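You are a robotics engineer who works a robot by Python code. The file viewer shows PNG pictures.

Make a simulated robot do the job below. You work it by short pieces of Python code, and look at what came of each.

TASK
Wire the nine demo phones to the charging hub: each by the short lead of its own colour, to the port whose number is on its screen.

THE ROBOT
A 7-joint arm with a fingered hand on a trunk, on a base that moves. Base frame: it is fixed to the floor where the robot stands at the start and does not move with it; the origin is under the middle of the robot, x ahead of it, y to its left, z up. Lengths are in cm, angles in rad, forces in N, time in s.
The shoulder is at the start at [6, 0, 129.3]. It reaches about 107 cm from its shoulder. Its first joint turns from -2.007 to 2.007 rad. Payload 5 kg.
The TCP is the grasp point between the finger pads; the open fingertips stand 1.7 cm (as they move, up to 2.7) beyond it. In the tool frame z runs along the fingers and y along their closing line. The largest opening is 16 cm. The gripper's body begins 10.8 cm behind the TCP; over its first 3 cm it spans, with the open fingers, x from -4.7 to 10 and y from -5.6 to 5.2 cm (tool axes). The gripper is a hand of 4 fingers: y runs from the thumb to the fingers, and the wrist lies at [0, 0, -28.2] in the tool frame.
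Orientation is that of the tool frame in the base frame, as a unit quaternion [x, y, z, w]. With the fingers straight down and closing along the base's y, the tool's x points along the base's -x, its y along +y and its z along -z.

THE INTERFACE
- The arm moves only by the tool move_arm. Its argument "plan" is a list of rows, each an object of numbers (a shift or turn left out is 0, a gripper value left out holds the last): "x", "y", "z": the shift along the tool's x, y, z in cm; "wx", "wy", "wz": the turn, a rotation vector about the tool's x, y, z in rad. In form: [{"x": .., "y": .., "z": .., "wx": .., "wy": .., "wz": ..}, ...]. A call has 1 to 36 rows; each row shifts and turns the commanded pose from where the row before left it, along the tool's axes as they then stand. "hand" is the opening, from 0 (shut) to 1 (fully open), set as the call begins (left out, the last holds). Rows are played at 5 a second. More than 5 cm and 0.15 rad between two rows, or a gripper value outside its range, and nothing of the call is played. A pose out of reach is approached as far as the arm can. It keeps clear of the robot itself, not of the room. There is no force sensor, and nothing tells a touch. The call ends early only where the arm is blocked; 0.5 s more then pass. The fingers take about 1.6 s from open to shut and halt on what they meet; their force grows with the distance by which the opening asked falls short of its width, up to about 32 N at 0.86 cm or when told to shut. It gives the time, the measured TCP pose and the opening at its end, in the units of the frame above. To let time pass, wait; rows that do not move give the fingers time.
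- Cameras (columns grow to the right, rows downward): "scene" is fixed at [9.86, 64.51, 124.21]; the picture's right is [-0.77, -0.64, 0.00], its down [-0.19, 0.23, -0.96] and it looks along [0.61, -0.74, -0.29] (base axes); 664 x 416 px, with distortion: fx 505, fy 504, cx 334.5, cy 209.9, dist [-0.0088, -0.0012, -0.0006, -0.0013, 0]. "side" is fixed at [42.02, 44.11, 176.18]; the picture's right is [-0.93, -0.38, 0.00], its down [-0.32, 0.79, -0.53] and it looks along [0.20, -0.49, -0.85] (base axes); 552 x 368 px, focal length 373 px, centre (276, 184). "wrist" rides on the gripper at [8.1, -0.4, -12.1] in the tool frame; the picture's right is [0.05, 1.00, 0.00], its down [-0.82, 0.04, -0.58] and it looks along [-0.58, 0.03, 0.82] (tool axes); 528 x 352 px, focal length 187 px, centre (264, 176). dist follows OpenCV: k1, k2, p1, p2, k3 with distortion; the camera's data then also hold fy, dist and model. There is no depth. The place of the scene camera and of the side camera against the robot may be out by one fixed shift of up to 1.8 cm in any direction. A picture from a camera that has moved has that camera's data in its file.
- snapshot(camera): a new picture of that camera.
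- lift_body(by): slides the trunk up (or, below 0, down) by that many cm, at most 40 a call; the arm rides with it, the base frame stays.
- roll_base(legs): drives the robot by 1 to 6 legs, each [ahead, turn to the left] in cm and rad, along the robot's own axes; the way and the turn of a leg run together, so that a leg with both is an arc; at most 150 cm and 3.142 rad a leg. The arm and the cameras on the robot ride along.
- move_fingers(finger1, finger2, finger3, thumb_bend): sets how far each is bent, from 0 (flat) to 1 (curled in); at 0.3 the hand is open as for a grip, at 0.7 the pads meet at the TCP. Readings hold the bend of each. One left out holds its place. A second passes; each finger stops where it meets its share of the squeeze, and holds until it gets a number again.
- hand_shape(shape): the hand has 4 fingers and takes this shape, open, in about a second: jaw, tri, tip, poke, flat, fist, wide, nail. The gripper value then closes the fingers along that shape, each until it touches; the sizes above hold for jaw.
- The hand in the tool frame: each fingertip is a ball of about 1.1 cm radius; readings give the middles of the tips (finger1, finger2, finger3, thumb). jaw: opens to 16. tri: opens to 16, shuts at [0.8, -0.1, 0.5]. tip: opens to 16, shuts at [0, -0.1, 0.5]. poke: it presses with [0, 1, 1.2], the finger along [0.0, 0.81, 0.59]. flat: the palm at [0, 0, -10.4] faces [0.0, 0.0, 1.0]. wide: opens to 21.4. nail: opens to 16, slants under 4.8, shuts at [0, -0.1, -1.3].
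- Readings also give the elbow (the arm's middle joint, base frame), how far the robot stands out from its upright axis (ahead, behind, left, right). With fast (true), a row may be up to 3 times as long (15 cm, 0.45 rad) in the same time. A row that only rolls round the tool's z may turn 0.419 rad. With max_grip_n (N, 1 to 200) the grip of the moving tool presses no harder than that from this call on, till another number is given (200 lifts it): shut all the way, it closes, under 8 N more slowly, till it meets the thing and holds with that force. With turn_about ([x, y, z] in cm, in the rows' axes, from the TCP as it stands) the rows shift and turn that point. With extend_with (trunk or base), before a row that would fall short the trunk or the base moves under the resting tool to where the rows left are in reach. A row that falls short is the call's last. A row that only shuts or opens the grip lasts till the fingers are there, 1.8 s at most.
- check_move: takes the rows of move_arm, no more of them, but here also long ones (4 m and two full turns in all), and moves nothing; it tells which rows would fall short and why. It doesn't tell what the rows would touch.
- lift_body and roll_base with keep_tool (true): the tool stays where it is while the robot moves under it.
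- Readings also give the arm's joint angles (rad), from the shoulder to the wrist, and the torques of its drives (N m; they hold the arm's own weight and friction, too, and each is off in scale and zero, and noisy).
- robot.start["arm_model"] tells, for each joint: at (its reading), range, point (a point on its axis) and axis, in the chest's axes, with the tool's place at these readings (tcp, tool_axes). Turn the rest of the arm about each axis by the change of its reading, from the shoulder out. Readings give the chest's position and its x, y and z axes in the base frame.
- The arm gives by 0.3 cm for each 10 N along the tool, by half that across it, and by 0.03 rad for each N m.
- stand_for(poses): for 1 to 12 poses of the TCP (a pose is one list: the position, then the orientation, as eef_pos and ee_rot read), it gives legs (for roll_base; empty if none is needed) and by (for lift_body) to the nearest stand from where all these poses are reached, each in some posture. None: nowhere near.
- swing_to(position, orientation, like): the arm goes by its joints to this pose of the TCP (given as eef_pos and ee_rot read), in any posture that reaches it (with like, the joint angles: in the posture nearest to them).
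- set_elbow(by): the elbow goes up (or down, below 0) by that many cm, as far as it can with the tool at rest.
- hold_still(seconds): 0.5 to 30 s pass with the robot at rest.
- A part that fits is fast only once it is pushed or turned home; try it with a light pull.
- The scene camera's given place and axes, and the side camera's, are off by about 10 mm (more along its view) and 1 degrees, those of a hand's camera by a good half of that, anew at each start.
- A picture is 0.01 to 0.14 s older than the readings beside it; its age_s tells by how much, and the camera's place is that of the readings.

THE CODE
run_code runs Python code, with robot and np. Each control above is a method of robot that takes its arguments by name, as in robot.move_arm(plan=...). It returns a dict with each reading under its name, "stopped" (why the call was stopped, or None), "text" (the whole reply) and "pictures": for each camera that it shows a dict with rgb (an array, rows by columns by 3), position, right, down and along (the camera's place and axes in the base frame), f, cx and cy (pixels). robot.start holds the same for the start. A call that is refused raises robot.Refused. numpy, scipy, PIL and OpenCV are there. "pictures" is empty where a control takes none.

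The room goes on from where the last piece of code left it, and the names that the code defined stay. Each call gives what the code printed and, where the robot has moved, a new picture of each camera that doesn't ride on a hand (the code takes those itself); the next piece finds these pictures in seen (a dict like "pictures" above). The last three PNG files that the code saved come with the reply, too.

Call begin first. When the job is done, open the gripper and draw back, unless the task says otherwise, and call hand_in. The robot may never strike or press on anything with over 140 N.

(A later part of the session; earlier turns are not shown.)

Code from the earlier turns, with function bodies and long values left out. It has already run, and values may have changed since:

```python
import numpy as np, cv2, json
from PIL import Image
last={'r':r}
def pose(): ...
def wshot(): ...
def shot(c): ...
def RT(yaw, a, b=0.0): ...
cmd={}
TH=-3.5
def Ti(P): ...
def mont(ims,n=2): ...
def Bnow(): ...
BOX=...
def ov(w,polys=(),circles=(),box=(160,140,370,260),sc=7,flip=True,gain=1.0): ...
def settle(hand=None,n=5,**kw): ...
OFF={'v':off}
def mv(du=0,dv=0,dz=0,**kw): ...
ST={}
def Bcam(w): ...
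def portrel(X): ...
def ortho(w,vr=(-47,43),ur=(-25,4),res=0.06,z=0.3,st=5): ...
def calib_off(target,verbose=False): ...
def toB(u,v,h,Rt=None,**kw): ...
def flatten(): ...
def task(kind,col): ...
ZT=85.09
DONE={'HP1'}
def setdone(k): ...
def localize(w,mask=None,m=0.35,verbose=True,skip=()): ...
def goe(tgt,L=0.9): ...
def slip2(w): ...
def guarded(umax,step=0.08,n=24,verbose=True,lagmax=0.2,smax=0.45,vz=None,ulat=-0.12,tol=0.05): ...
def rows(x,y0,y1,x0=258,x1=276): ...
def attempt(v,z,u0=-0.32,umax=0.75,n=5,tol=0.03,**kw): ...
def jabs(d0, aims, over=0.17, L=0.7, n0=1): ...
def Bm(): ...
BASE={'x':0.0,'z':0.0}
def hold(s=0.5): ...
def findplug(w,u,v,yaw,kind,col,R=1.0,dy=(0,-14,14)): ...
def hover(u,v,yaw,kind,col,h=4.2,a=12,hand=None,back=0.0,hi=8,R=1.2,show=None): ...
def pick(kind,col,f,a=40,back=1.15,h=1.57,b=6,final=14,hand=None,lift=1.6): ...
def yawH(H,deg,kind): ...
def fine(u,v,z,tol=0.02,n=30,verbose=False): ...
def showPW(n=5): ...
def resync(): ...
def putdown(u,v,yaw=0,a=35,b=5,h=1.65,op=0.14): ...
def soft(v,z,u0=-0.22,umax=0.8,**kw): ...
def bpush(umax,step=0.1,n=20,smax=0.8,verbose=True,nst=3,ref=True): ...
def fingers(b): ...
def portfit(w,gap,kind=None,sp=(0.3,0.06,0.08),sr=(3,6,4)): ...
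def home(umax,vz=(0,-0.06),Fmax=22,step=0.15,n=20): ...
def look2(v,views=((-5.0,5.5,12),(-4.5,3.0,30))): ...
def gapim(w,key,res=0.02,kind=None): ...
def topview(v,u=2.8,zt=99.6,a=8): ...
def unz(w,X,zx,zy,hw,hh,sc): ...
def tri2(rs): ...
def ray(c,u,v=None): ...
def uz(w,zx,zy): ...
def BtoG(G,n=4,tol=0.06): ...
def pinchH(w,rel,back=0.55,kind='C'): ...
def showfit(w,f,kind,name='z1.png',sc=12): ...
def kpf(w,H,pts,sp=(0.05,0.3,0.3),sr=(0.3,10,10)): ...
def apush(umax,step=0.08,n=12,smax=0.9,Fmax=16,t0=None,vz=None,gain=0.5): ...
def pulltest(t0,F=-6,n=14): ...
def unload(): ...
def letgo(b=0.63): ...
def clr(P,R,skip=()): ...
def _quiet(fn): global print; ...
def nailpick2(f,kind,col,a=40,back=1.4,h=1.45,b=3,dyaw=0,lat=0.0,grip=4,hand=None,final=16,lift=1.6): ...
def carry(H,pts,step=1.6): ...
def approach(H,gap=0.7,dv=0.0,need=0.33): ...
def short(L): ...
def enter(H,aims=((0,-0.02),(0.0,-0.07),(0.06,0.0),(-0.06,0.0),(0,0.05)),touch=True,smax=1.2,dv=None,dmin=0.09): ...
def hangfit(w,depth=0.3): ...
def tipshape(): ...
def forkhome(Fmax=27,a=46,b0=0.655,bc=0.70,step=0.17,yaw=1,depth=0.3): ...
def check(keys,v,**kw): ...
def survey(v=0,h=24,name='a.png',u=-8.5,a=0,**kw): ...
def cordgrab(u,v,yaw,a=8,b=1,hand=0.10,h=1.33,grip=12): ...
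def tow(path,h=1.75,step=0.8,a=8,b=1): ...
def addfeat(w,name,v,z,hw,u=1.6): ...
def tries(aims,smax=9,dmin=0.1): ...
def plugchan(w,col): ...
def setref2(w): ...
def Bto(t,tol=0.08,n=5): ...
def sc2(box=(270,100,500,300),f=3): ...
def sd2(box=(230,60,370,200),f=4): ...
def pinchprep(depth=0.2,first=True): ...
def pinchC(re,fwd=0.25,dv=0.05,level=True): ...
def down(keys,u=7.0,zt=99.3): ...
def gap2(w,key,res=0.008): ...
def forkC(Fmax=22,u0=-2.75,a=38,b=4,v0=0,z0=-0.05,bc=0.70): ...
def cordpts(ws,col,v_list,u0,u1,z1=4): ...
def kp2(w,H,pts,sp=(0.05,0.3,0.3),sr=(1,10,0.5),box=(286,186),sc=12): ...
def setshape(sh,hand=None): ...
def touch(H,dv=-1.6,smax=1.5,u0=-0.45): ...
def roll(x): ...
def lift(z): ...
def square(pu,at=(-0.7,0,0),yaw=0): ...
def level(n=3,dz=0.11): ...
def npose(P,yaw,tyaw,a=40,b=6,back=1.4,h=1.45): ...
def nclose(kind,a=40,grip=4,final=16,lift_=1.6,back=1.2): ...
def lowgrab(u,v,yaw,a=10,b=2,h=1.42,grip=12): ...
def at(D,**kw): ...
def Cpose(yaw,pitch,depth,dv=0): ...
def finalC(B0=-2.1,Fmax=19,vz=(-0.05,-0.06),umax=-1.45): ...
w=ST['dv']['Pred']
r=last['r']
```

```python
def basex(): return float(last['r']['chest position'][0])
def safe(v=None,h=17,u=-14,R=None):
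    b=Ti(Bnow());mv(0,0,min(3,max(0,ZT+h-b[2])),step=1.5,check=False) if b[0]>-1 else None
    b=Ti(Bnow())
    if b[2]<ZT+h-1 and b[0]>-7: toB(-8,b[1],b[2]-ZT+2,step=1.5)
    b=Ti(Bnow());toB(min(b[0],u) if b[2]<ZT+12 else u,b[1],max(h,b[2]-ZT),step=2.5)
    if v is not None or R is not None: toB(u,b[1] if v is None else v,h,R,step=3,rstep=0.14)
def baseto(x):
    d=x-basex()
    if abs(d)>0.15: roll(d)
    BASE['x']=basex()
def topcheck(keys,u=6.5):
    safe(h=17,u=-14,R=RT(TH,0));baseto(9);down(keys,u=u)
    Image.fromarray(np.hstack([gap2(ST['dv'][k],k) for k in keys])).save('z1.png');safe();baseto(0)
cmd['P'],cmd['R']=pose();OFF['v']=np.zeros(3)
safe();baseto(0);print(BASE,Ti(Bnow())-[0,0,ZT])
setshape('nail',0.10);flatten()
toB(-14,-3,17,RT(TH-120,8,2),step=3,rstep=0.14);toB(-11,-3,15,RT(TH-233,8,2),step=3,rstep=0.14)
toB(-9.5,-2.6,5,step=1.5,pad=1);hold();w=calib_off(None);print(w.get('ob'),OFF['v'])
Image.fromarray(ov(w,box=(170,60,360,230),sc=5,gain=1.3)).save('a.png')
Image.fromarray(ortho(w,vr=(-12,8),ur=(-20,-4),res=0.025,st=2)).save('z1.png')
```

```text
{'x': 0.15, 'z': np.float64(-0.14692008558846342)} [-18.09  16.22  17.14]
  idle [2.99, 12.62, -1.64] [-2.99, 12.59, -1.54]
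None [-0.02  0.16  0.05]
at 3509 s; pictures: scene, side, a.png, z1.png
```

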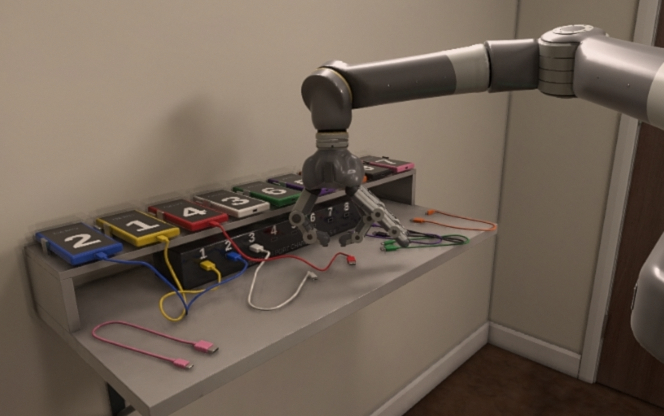

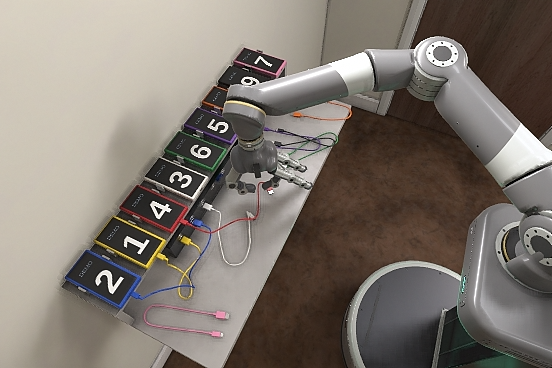

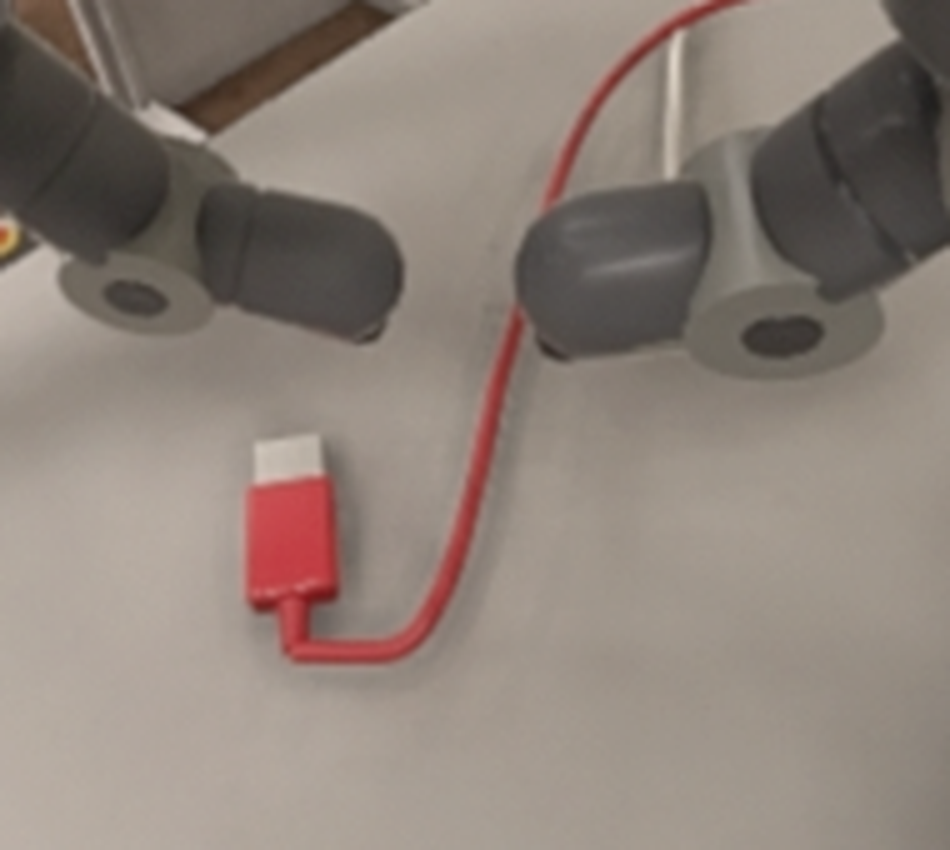

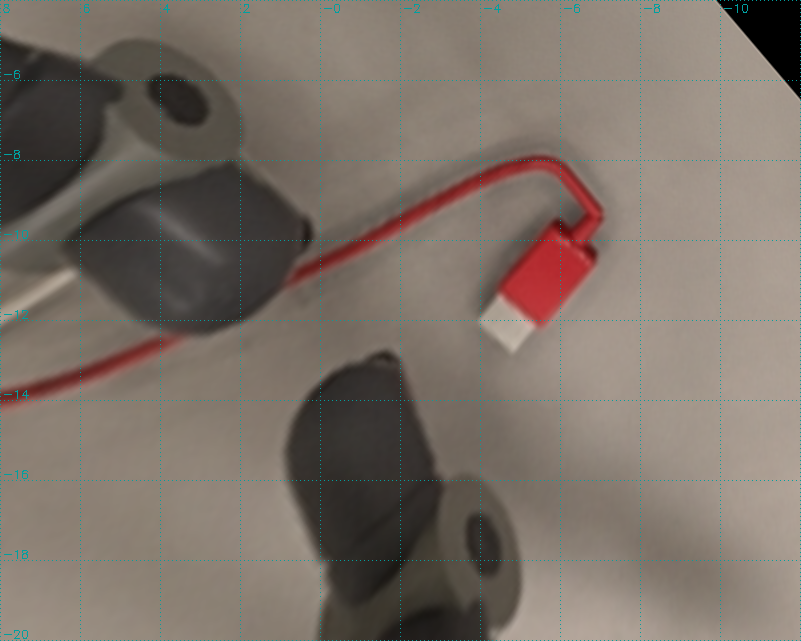

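```python
ws=cordgrab(-9.45,-2.0,-238,a=8,b=2,hand=0.075,h=1.33,grip=16)
Image.fromarray(mont([ov(x,box=(210,80,330,210),sc=3,gain=1.3) for x in ws],3)).save('a.png')
toB(-10.5,-2,5,step=1,pad=1);Image.fromarray(ov(wshot(),box=(170,60,360,230),sc=4,gain=1.3)).save('z1.png')
```

```text
idle [3.0, 12.62, -1.71] [-2.94, 12.47, -1.51]
  grab h 1.23 Fz -1 gap 0.16
at 3524 s; pictures: scene, side, a.png, z1.png
```

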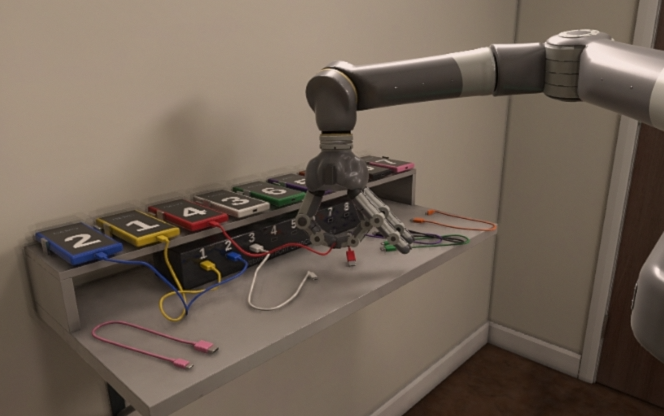

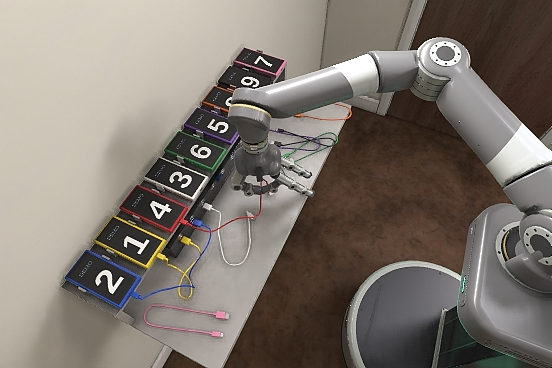

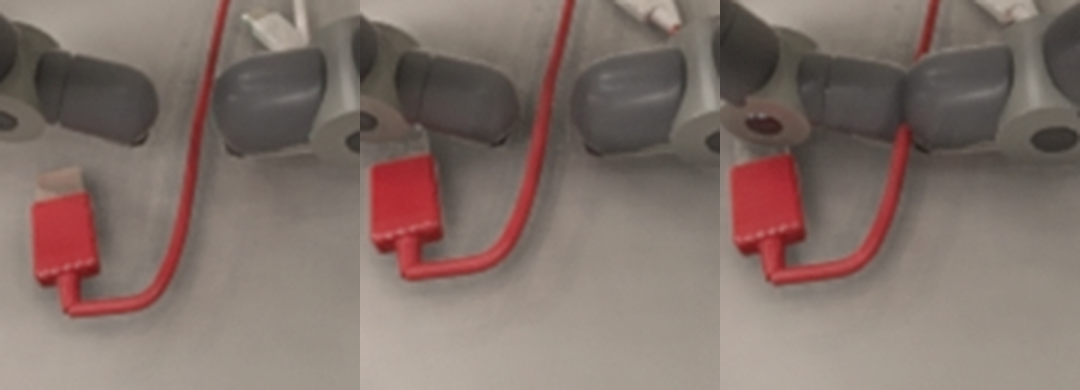

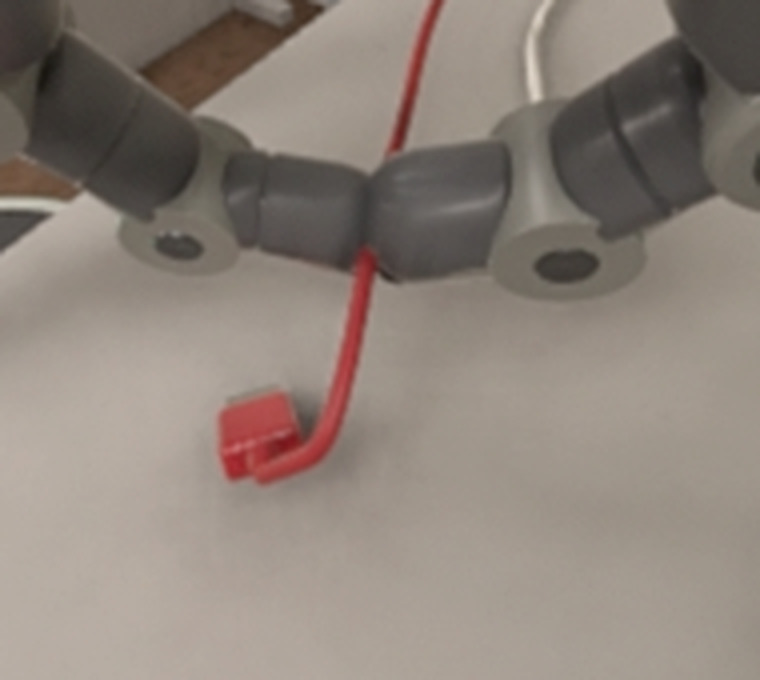

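```python
o=[];s=[]
for u,v,h,y in [(-14,-2,7.5,-225),(-17,-2,7.5,-180),(-16.5,-3,7.5,-130),(-15,-2.5,7.5,-85),(-14.5,-1,7.5,-60)]:
    toB(u,v,h,RT(TH+y,8,2),step=1.2,rstep=0.1,pad=1);o.append(wshot());s.append(sd2((170,150,330,270),3))
Image.fromarray(mont([ov(x,box=(190,70,340,240),sc=2,gain=1.3) for x in o],5)).save('a.png')
Image.fromarray(mont(s[1:],2)).save('z1.png')
Image.fromarray(sc2((200,190,400,320),5)).save('z2.png')
```

```text
at 3534 s; pictures: scene, side, a.png, z1.png, z2.png
```

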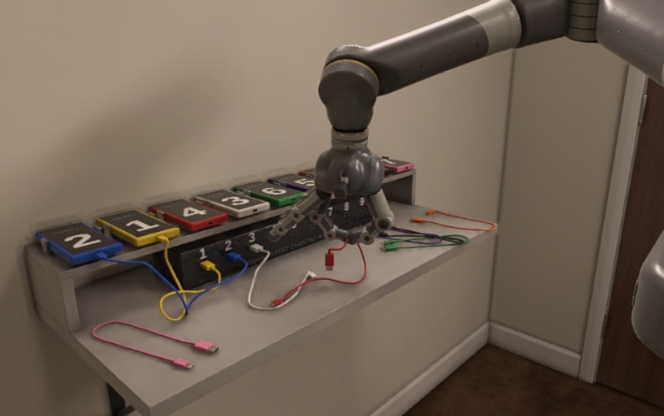

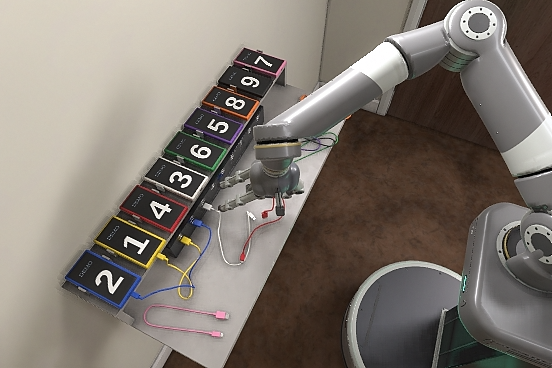

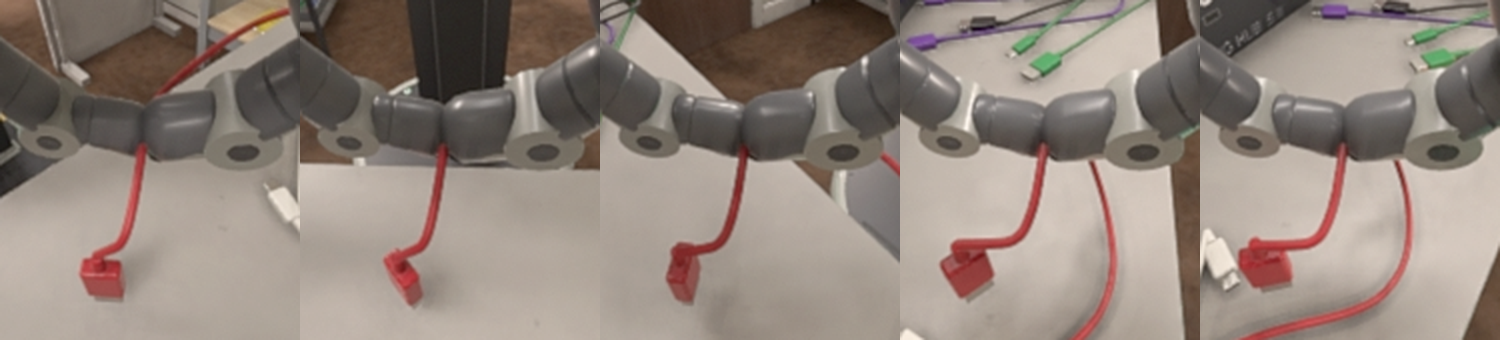

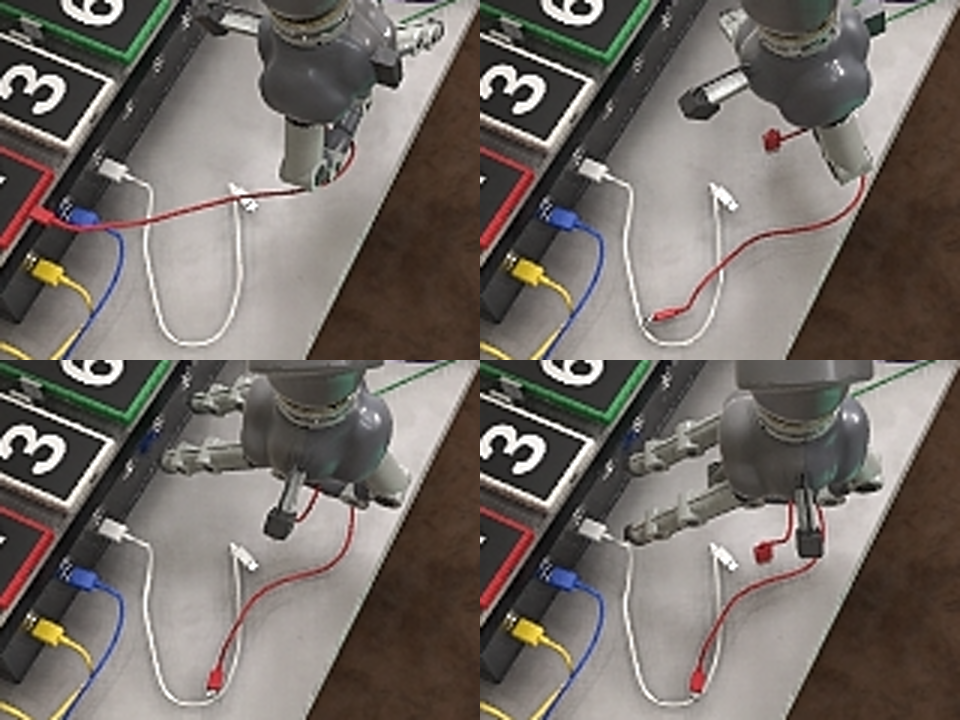

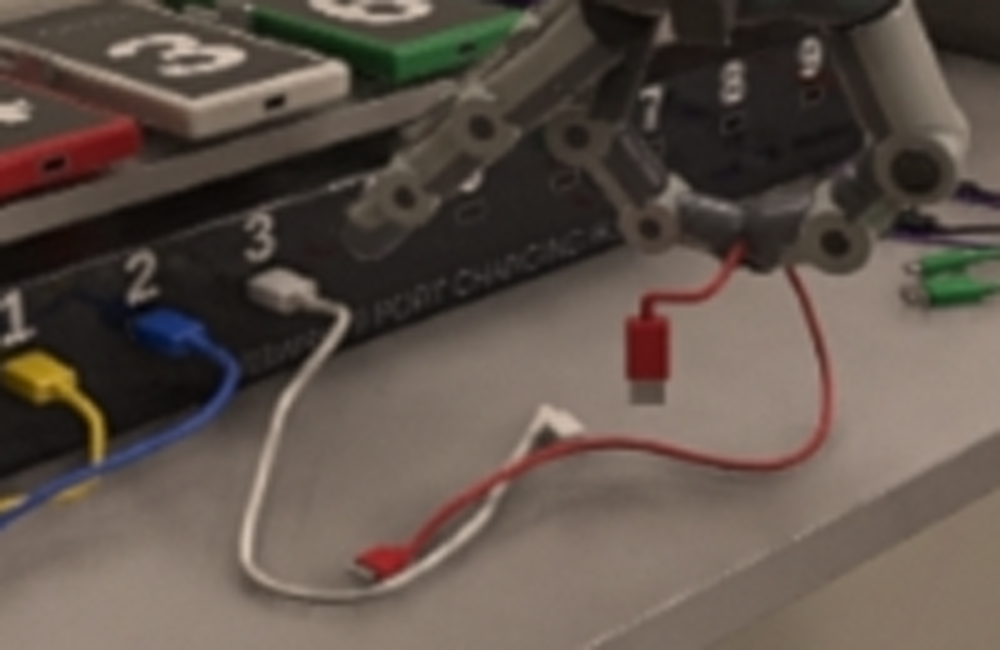

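```python
DONE.discard('Pred');BOX.pop('plug Pred',None)
o=[];s=[]
toB(-14,-6.5,8.0,RT(TH-85,8,2),step=1.2,rstep=0.1,pad=1);o.append(wshot())
for u,v,h in [(-14.2,-6.5,6.2),(-15.5,-6.5,4.8),(-17,-6.5,3.4),(-18,-6.5,2.2)]:
    toB(u,v,h,step=0.6,pad=1);o.append(wshot())
Image.fromarray(mont([ov(x,box=(200,60,350,230),sc=2,gain=1.3) for x in o],5)).save('a.png')
Image.fromarray(sc2((240,190,440,320),5)).save('z2.png')
```

```text
at 3540 s; pictures: scene, side, a.png, z2.png
```

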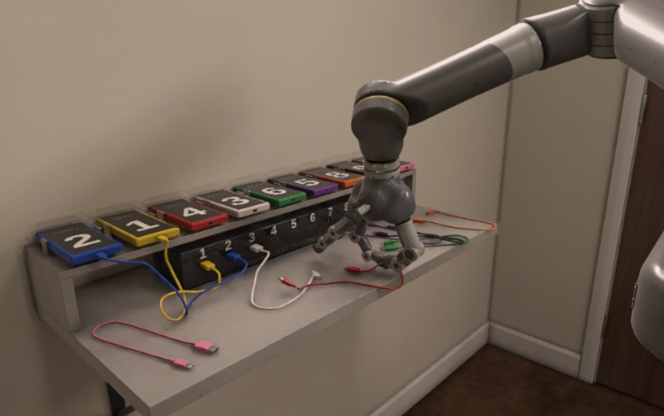

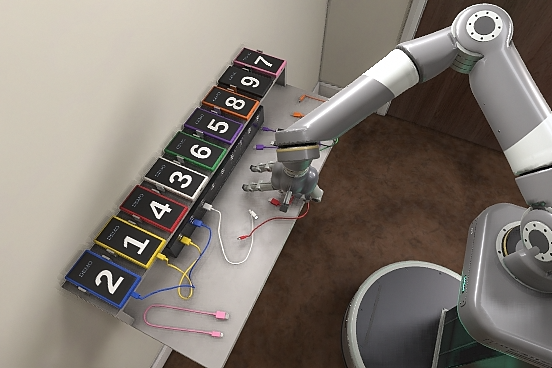

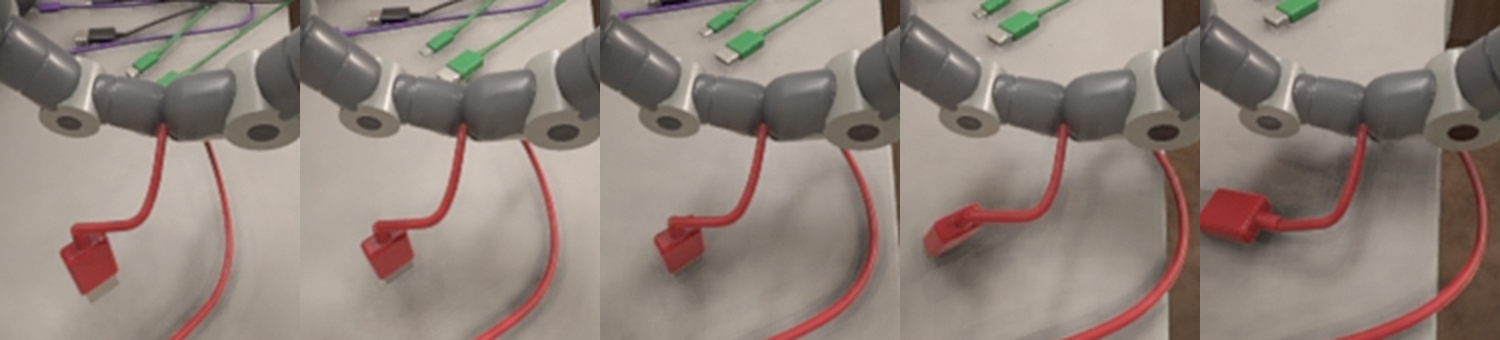

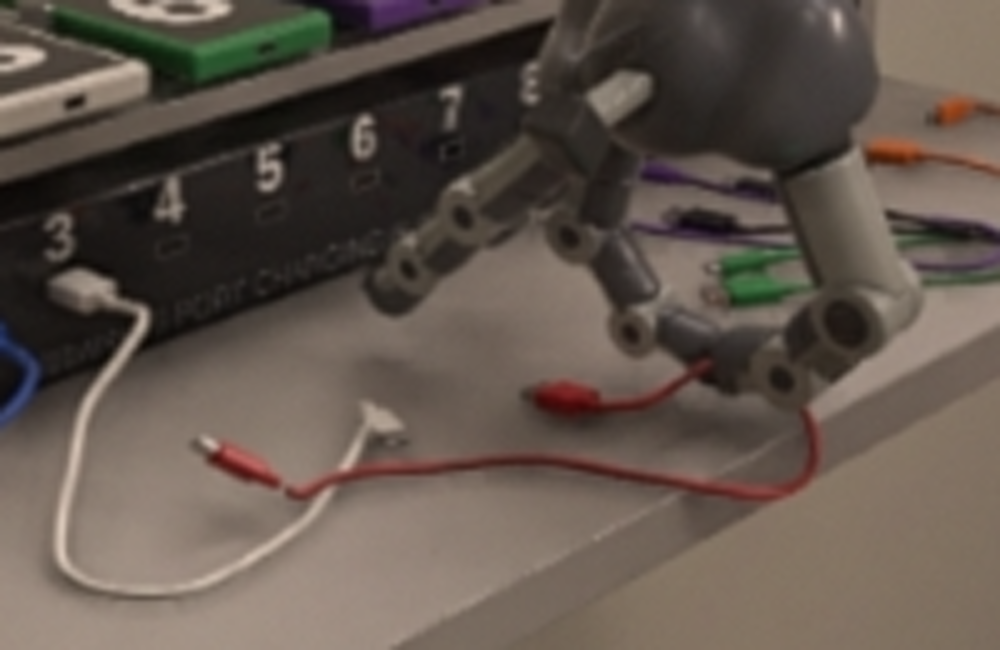

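```python
o=[]
for u,v,h in [(-16.5,-6.5,2.3),(-15.2,-6.5,2.3),(-14.0,-6.5,2.3)]:
    toB(u,v,h,step=0.5,pad=1);o.append(wshot())
Image.fromarray(mont([ov(x,box=(200,60,380,230),sc=2,gain=1.3) for x in o],3)).save('a.png')
Image.fromarray(sc2((240,190,440,320),5)).save('z2.png')
```

```text
at 3544 s; pictures: scene, side, a.png, z2.png
```

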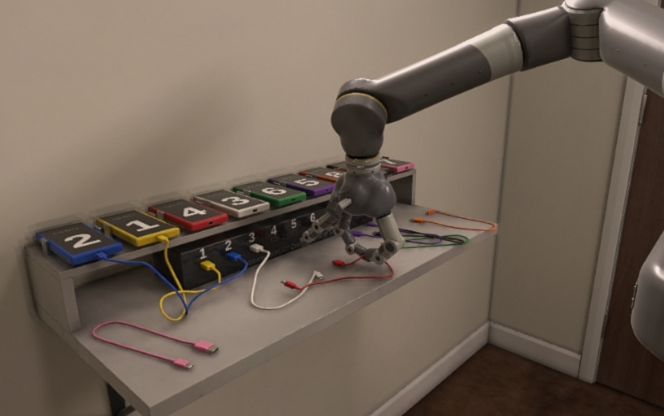

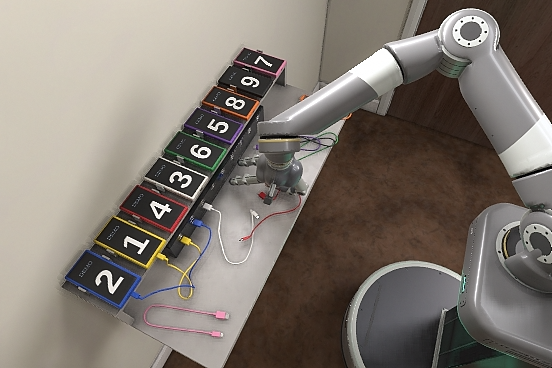

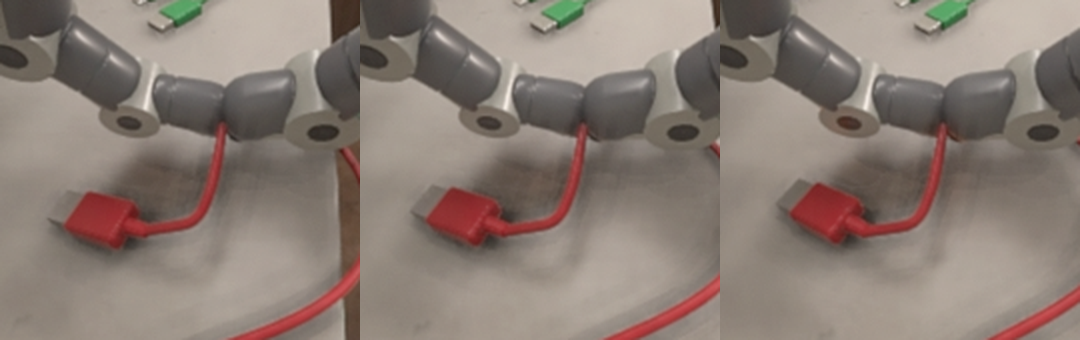

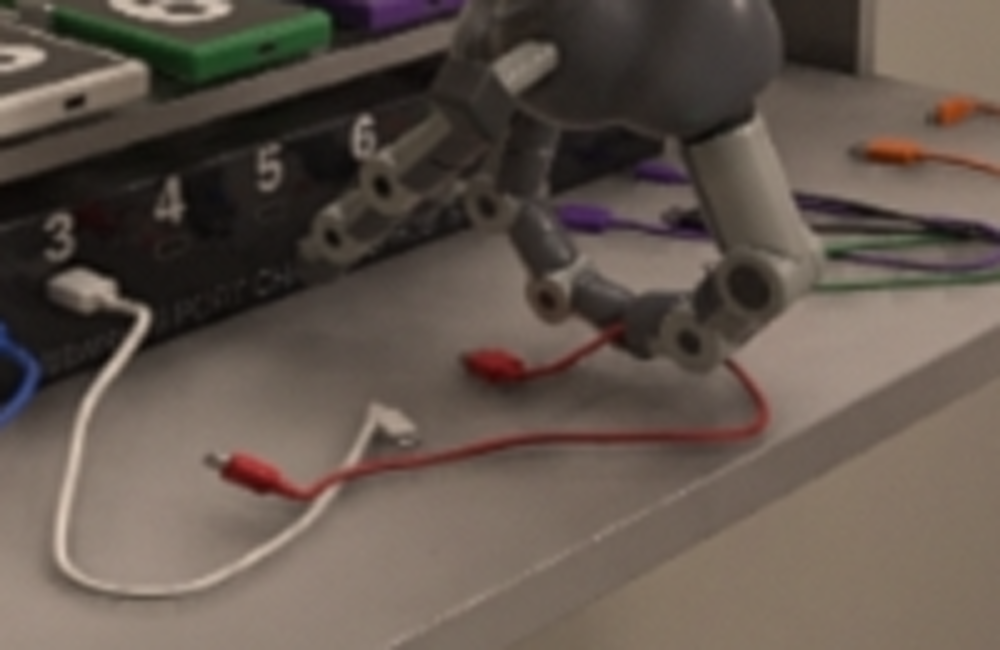

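```python
toB(-14.3,-6.5,1.6,step=0.4,pad=1);o=[wshot()]
settle(0.03,max_grip_n=8);o.append(wshot());settle(0.08,max_grip_n=14);flatten();o.append(wshot())
toB(-14.6,-6.5,9,step=1,pad=1);o.append(wshot())
Image.fromarray(mont([ov(x,box=(200,60,380,230),sc=2,gain=1.3) for x in o],4)).save('a.png')
toB(-15,-6,16,step=2);toB(-13,-3,20,RT(TH,0),step=2,rstep=0.14)
w=survey(v=-2,name='z1.png')
Image.fromarray(sc2((240,190,440,320),5)).save('z2.png')
```

```text
idle [3.04, 12.6, -1.63] [-3.04, 12.81, -1.75]
at 3556 s; pictures: scene, side, a.png, z1.png, z2.png
```

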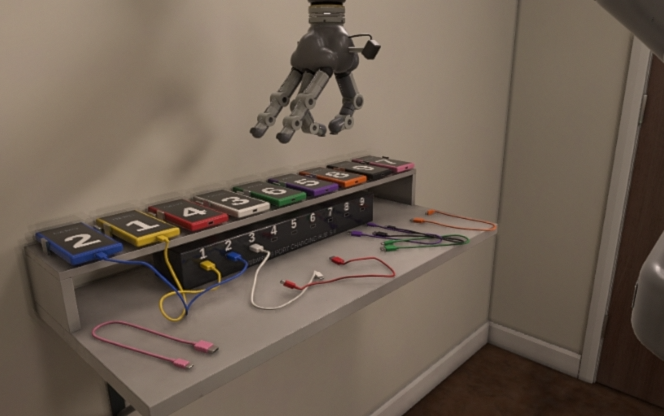

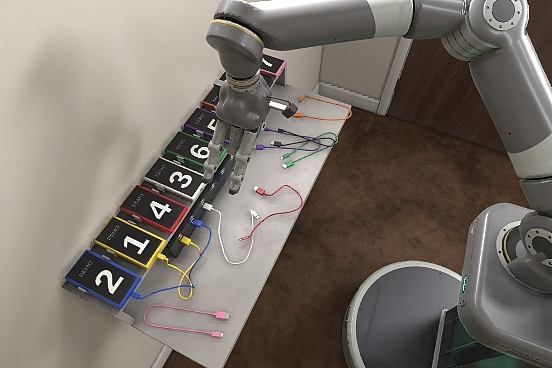

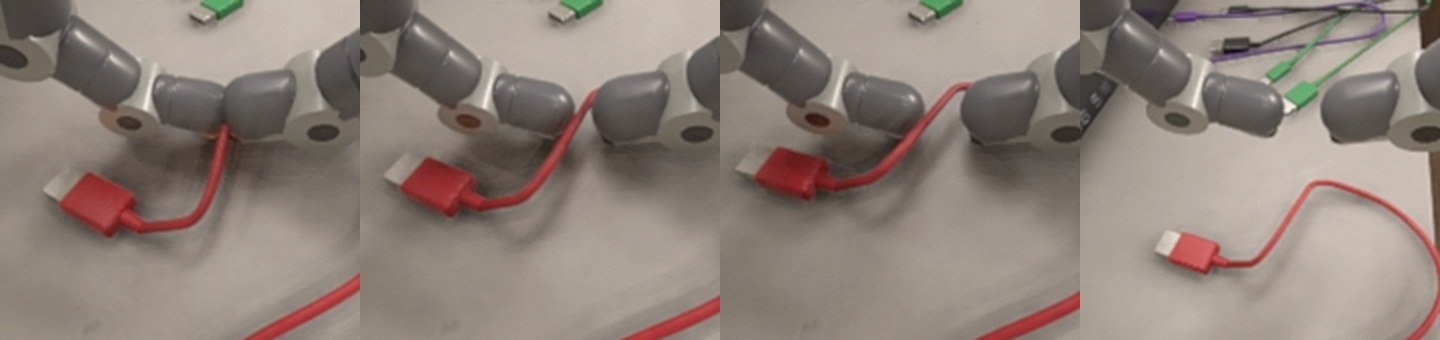

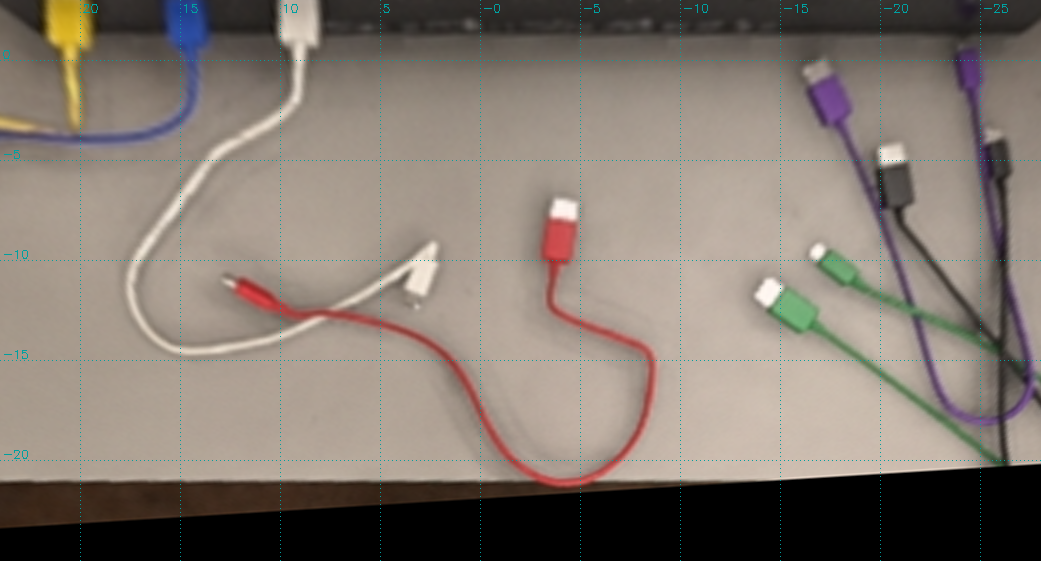

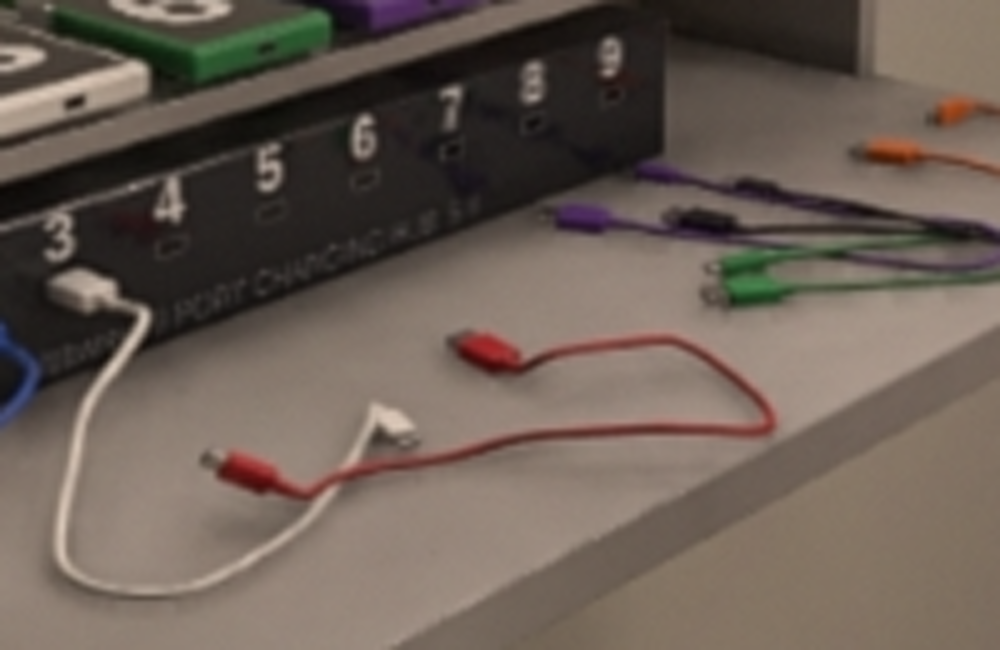

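```python
task('A','red');w,f=hover(-9.0,-4.0,-10,'A','red',hand=0.1,show=True);flatten()
Image.fromarray(sc2((300,220,420,300),8)).save('z1.png')
```

```text
hover [-8.98 -4.14 85.47] [-6.24  0.    0.  ] rms 0.11 n 58 dx [ 0.   -0.    0.    0.   -0.   -0.12]
  idle [2.98, 12.68, -1.71] [-2.98, 12.8, -1.8]
at 3561 s; pictures: scene, side, z2.png, z1.png
```

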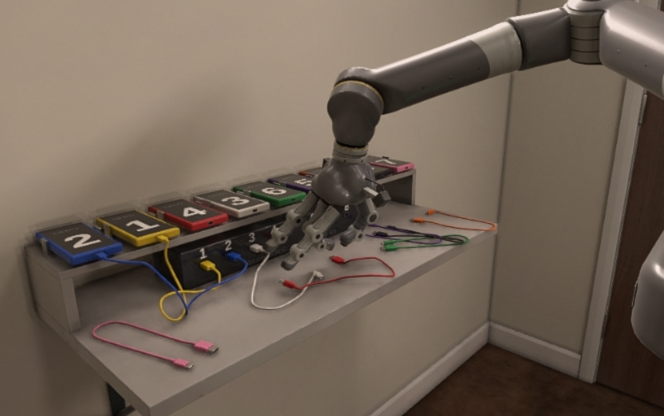

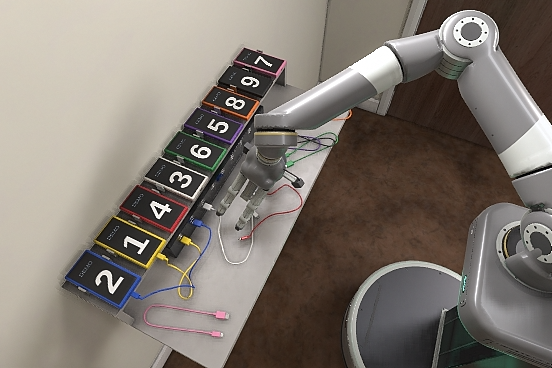

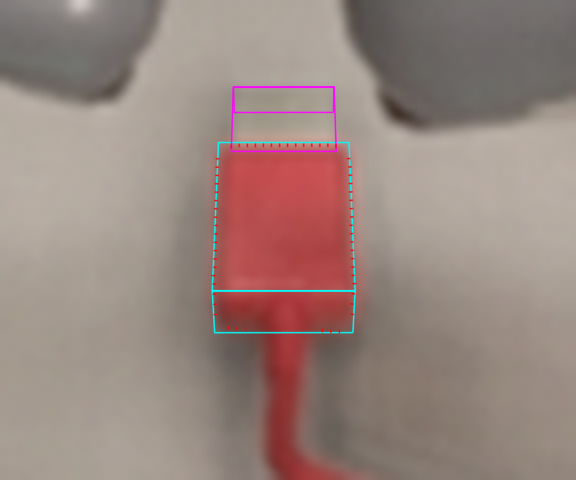

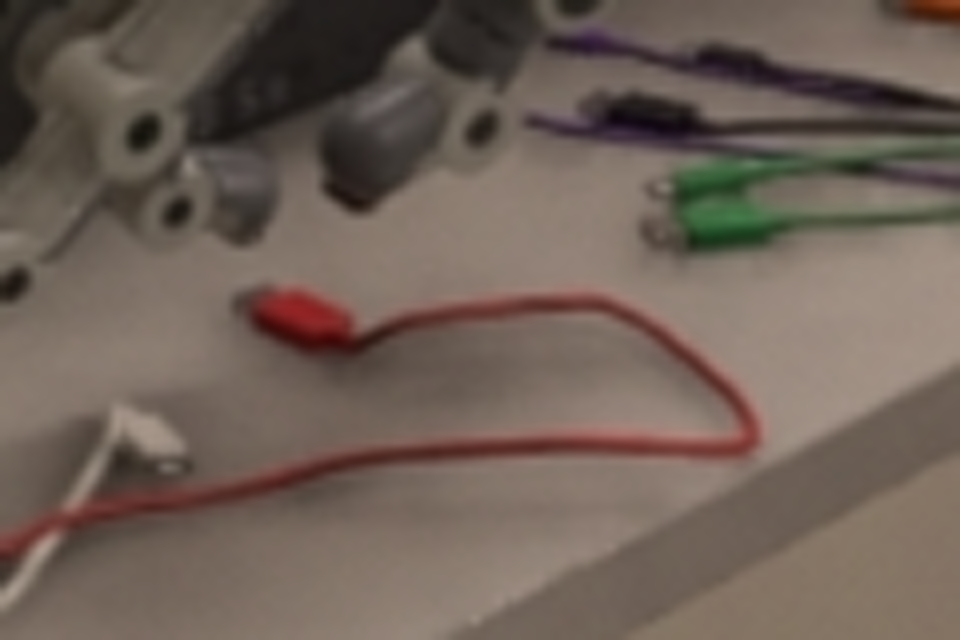

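```python
H=nailpick2(f,'A','red',a=40,back=1.4,h=1.45,b=6,hand=0.1,final=16)
Image.fromarray(sc2((240,190,440,320),5)).save('z2.png')
```

```text
err [-0.11 -0.01 -0.47] k 11 Fz -1 n 46 0.66
  err [ 0.07 -0.03  0.01] k 10 Fz -1 n 47 0.58
  idle [3.01, 12.43, -1.45] [-2.93, 12.48, -1.55]
  gap 1.39 [ 0.07  1.28 -1.09] [-0.05 -1.71 -1.23]
at 3576 s; pictures: scene, side, a.png, z2.png
```

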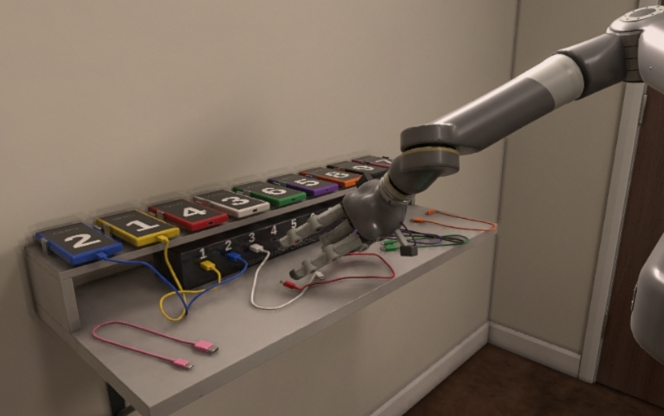

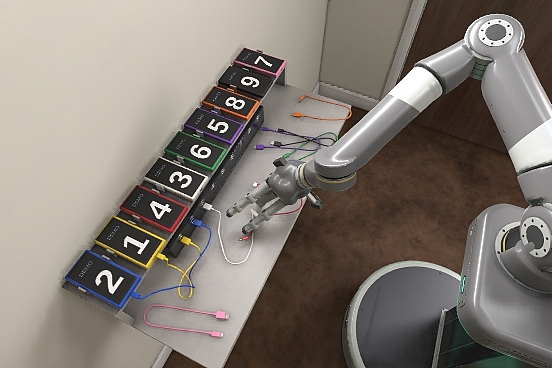

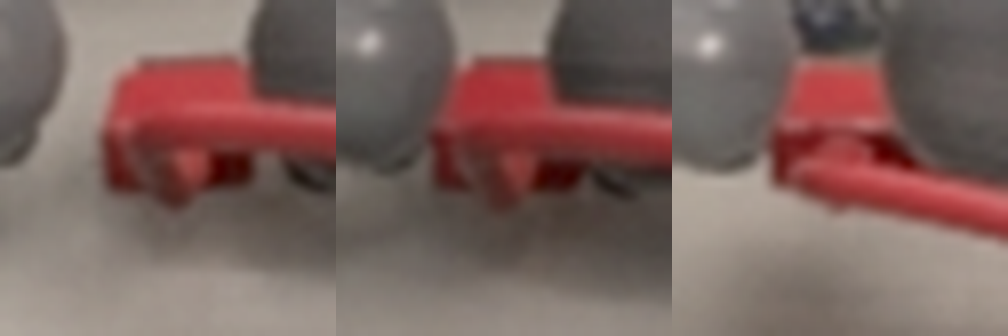

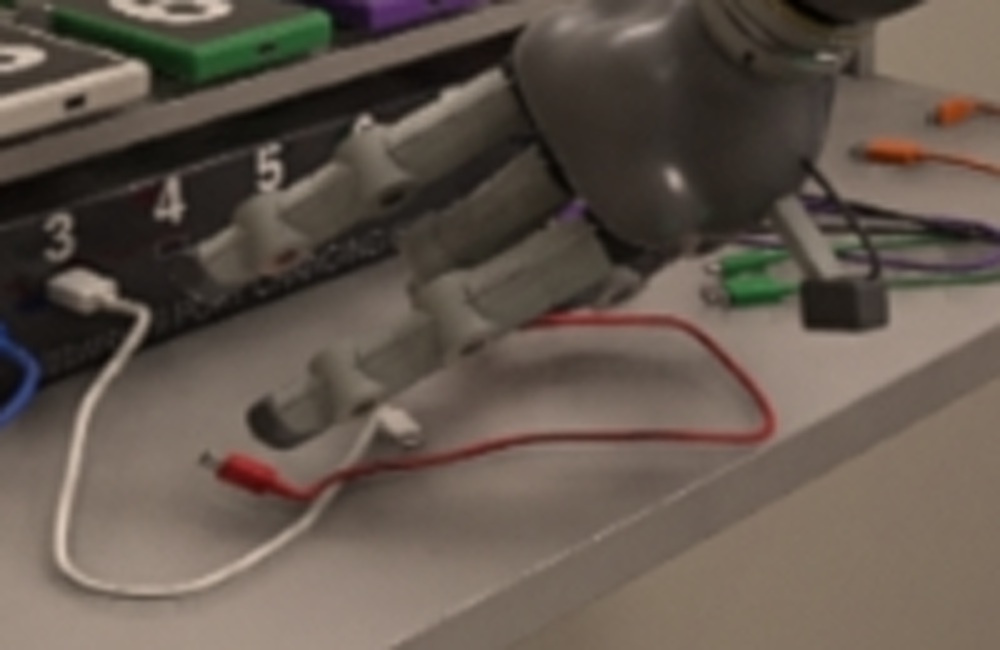

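```python
s=[]
for u,v,h in [(-8,-1,10),(-6,5,20),(-5,9,30),(-5,9,39)]:
    carry(H,[(u,v,h,0)],step=2.0);s.append(sc2((200,40,420,320),2))
hold(2);w=wshot();print('gap',w['tips'][1][1]-w['tips'][3][1]-1.6)
Image.fromarray(mont(s,4)).save('z2.png');Image.fromarray(ov(w,box=(200,20,330,200),sc=4,gain=1.3)).save('a.png')
```

```text
gap 1.3900000000000001
at 3584 s; pictures: scene, side, z2.png, a.png
```

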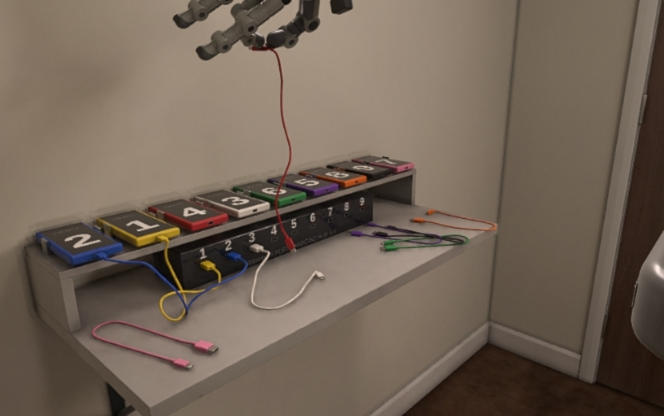

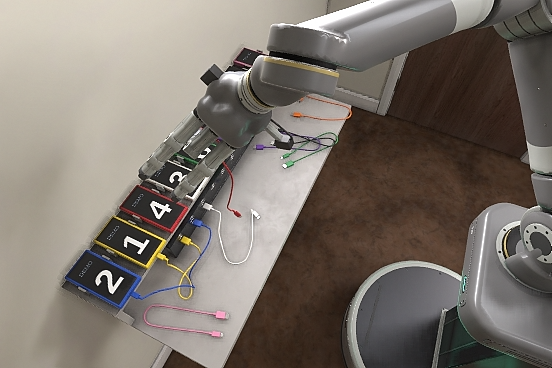

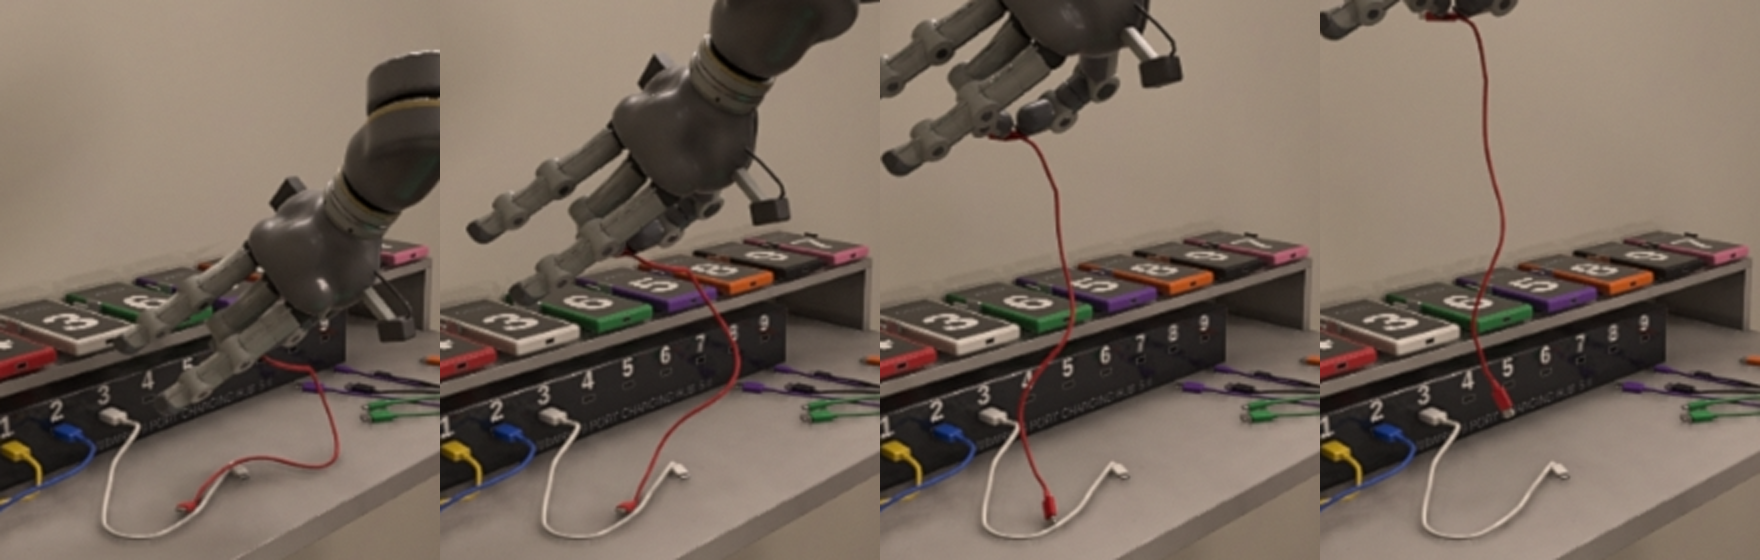

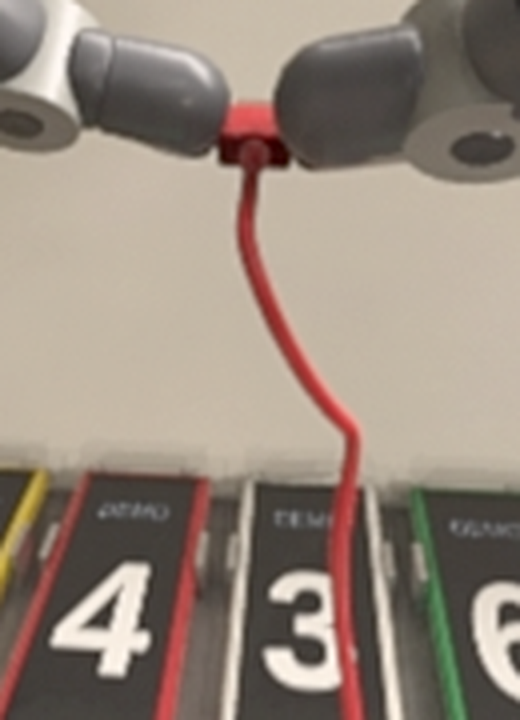

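```python
carry(H,[(-3,-3,37,0)],step=1.5);hold(3)
sS=shot('scene');sD=shot('side')
Image.fromarray(cv2.resize(sS['rgb'][190:270,280:380],None,fx=8,fy=8,interpolation=cv2.INTER_CUBIC)).save('z1.png')
Image.fromarray(cv2.resize(sD['rgb'][140:220,210:310],None,fx=8,fy=8,interpolation=cv2.INTER_CUBIC)).save('z2.png')
print(tri2([ray(sS,293,249),ray(sD,240,215)]))
w=wshot();Image.fromarray(ov(w,box=(0,0,528,352),sc=2,gain=1.3)).save('a.png')
```

```text
[-10.74   7.3    7.86]
at 3591 s; pictures: scene, side, z1.png, z2.png, a.png
```

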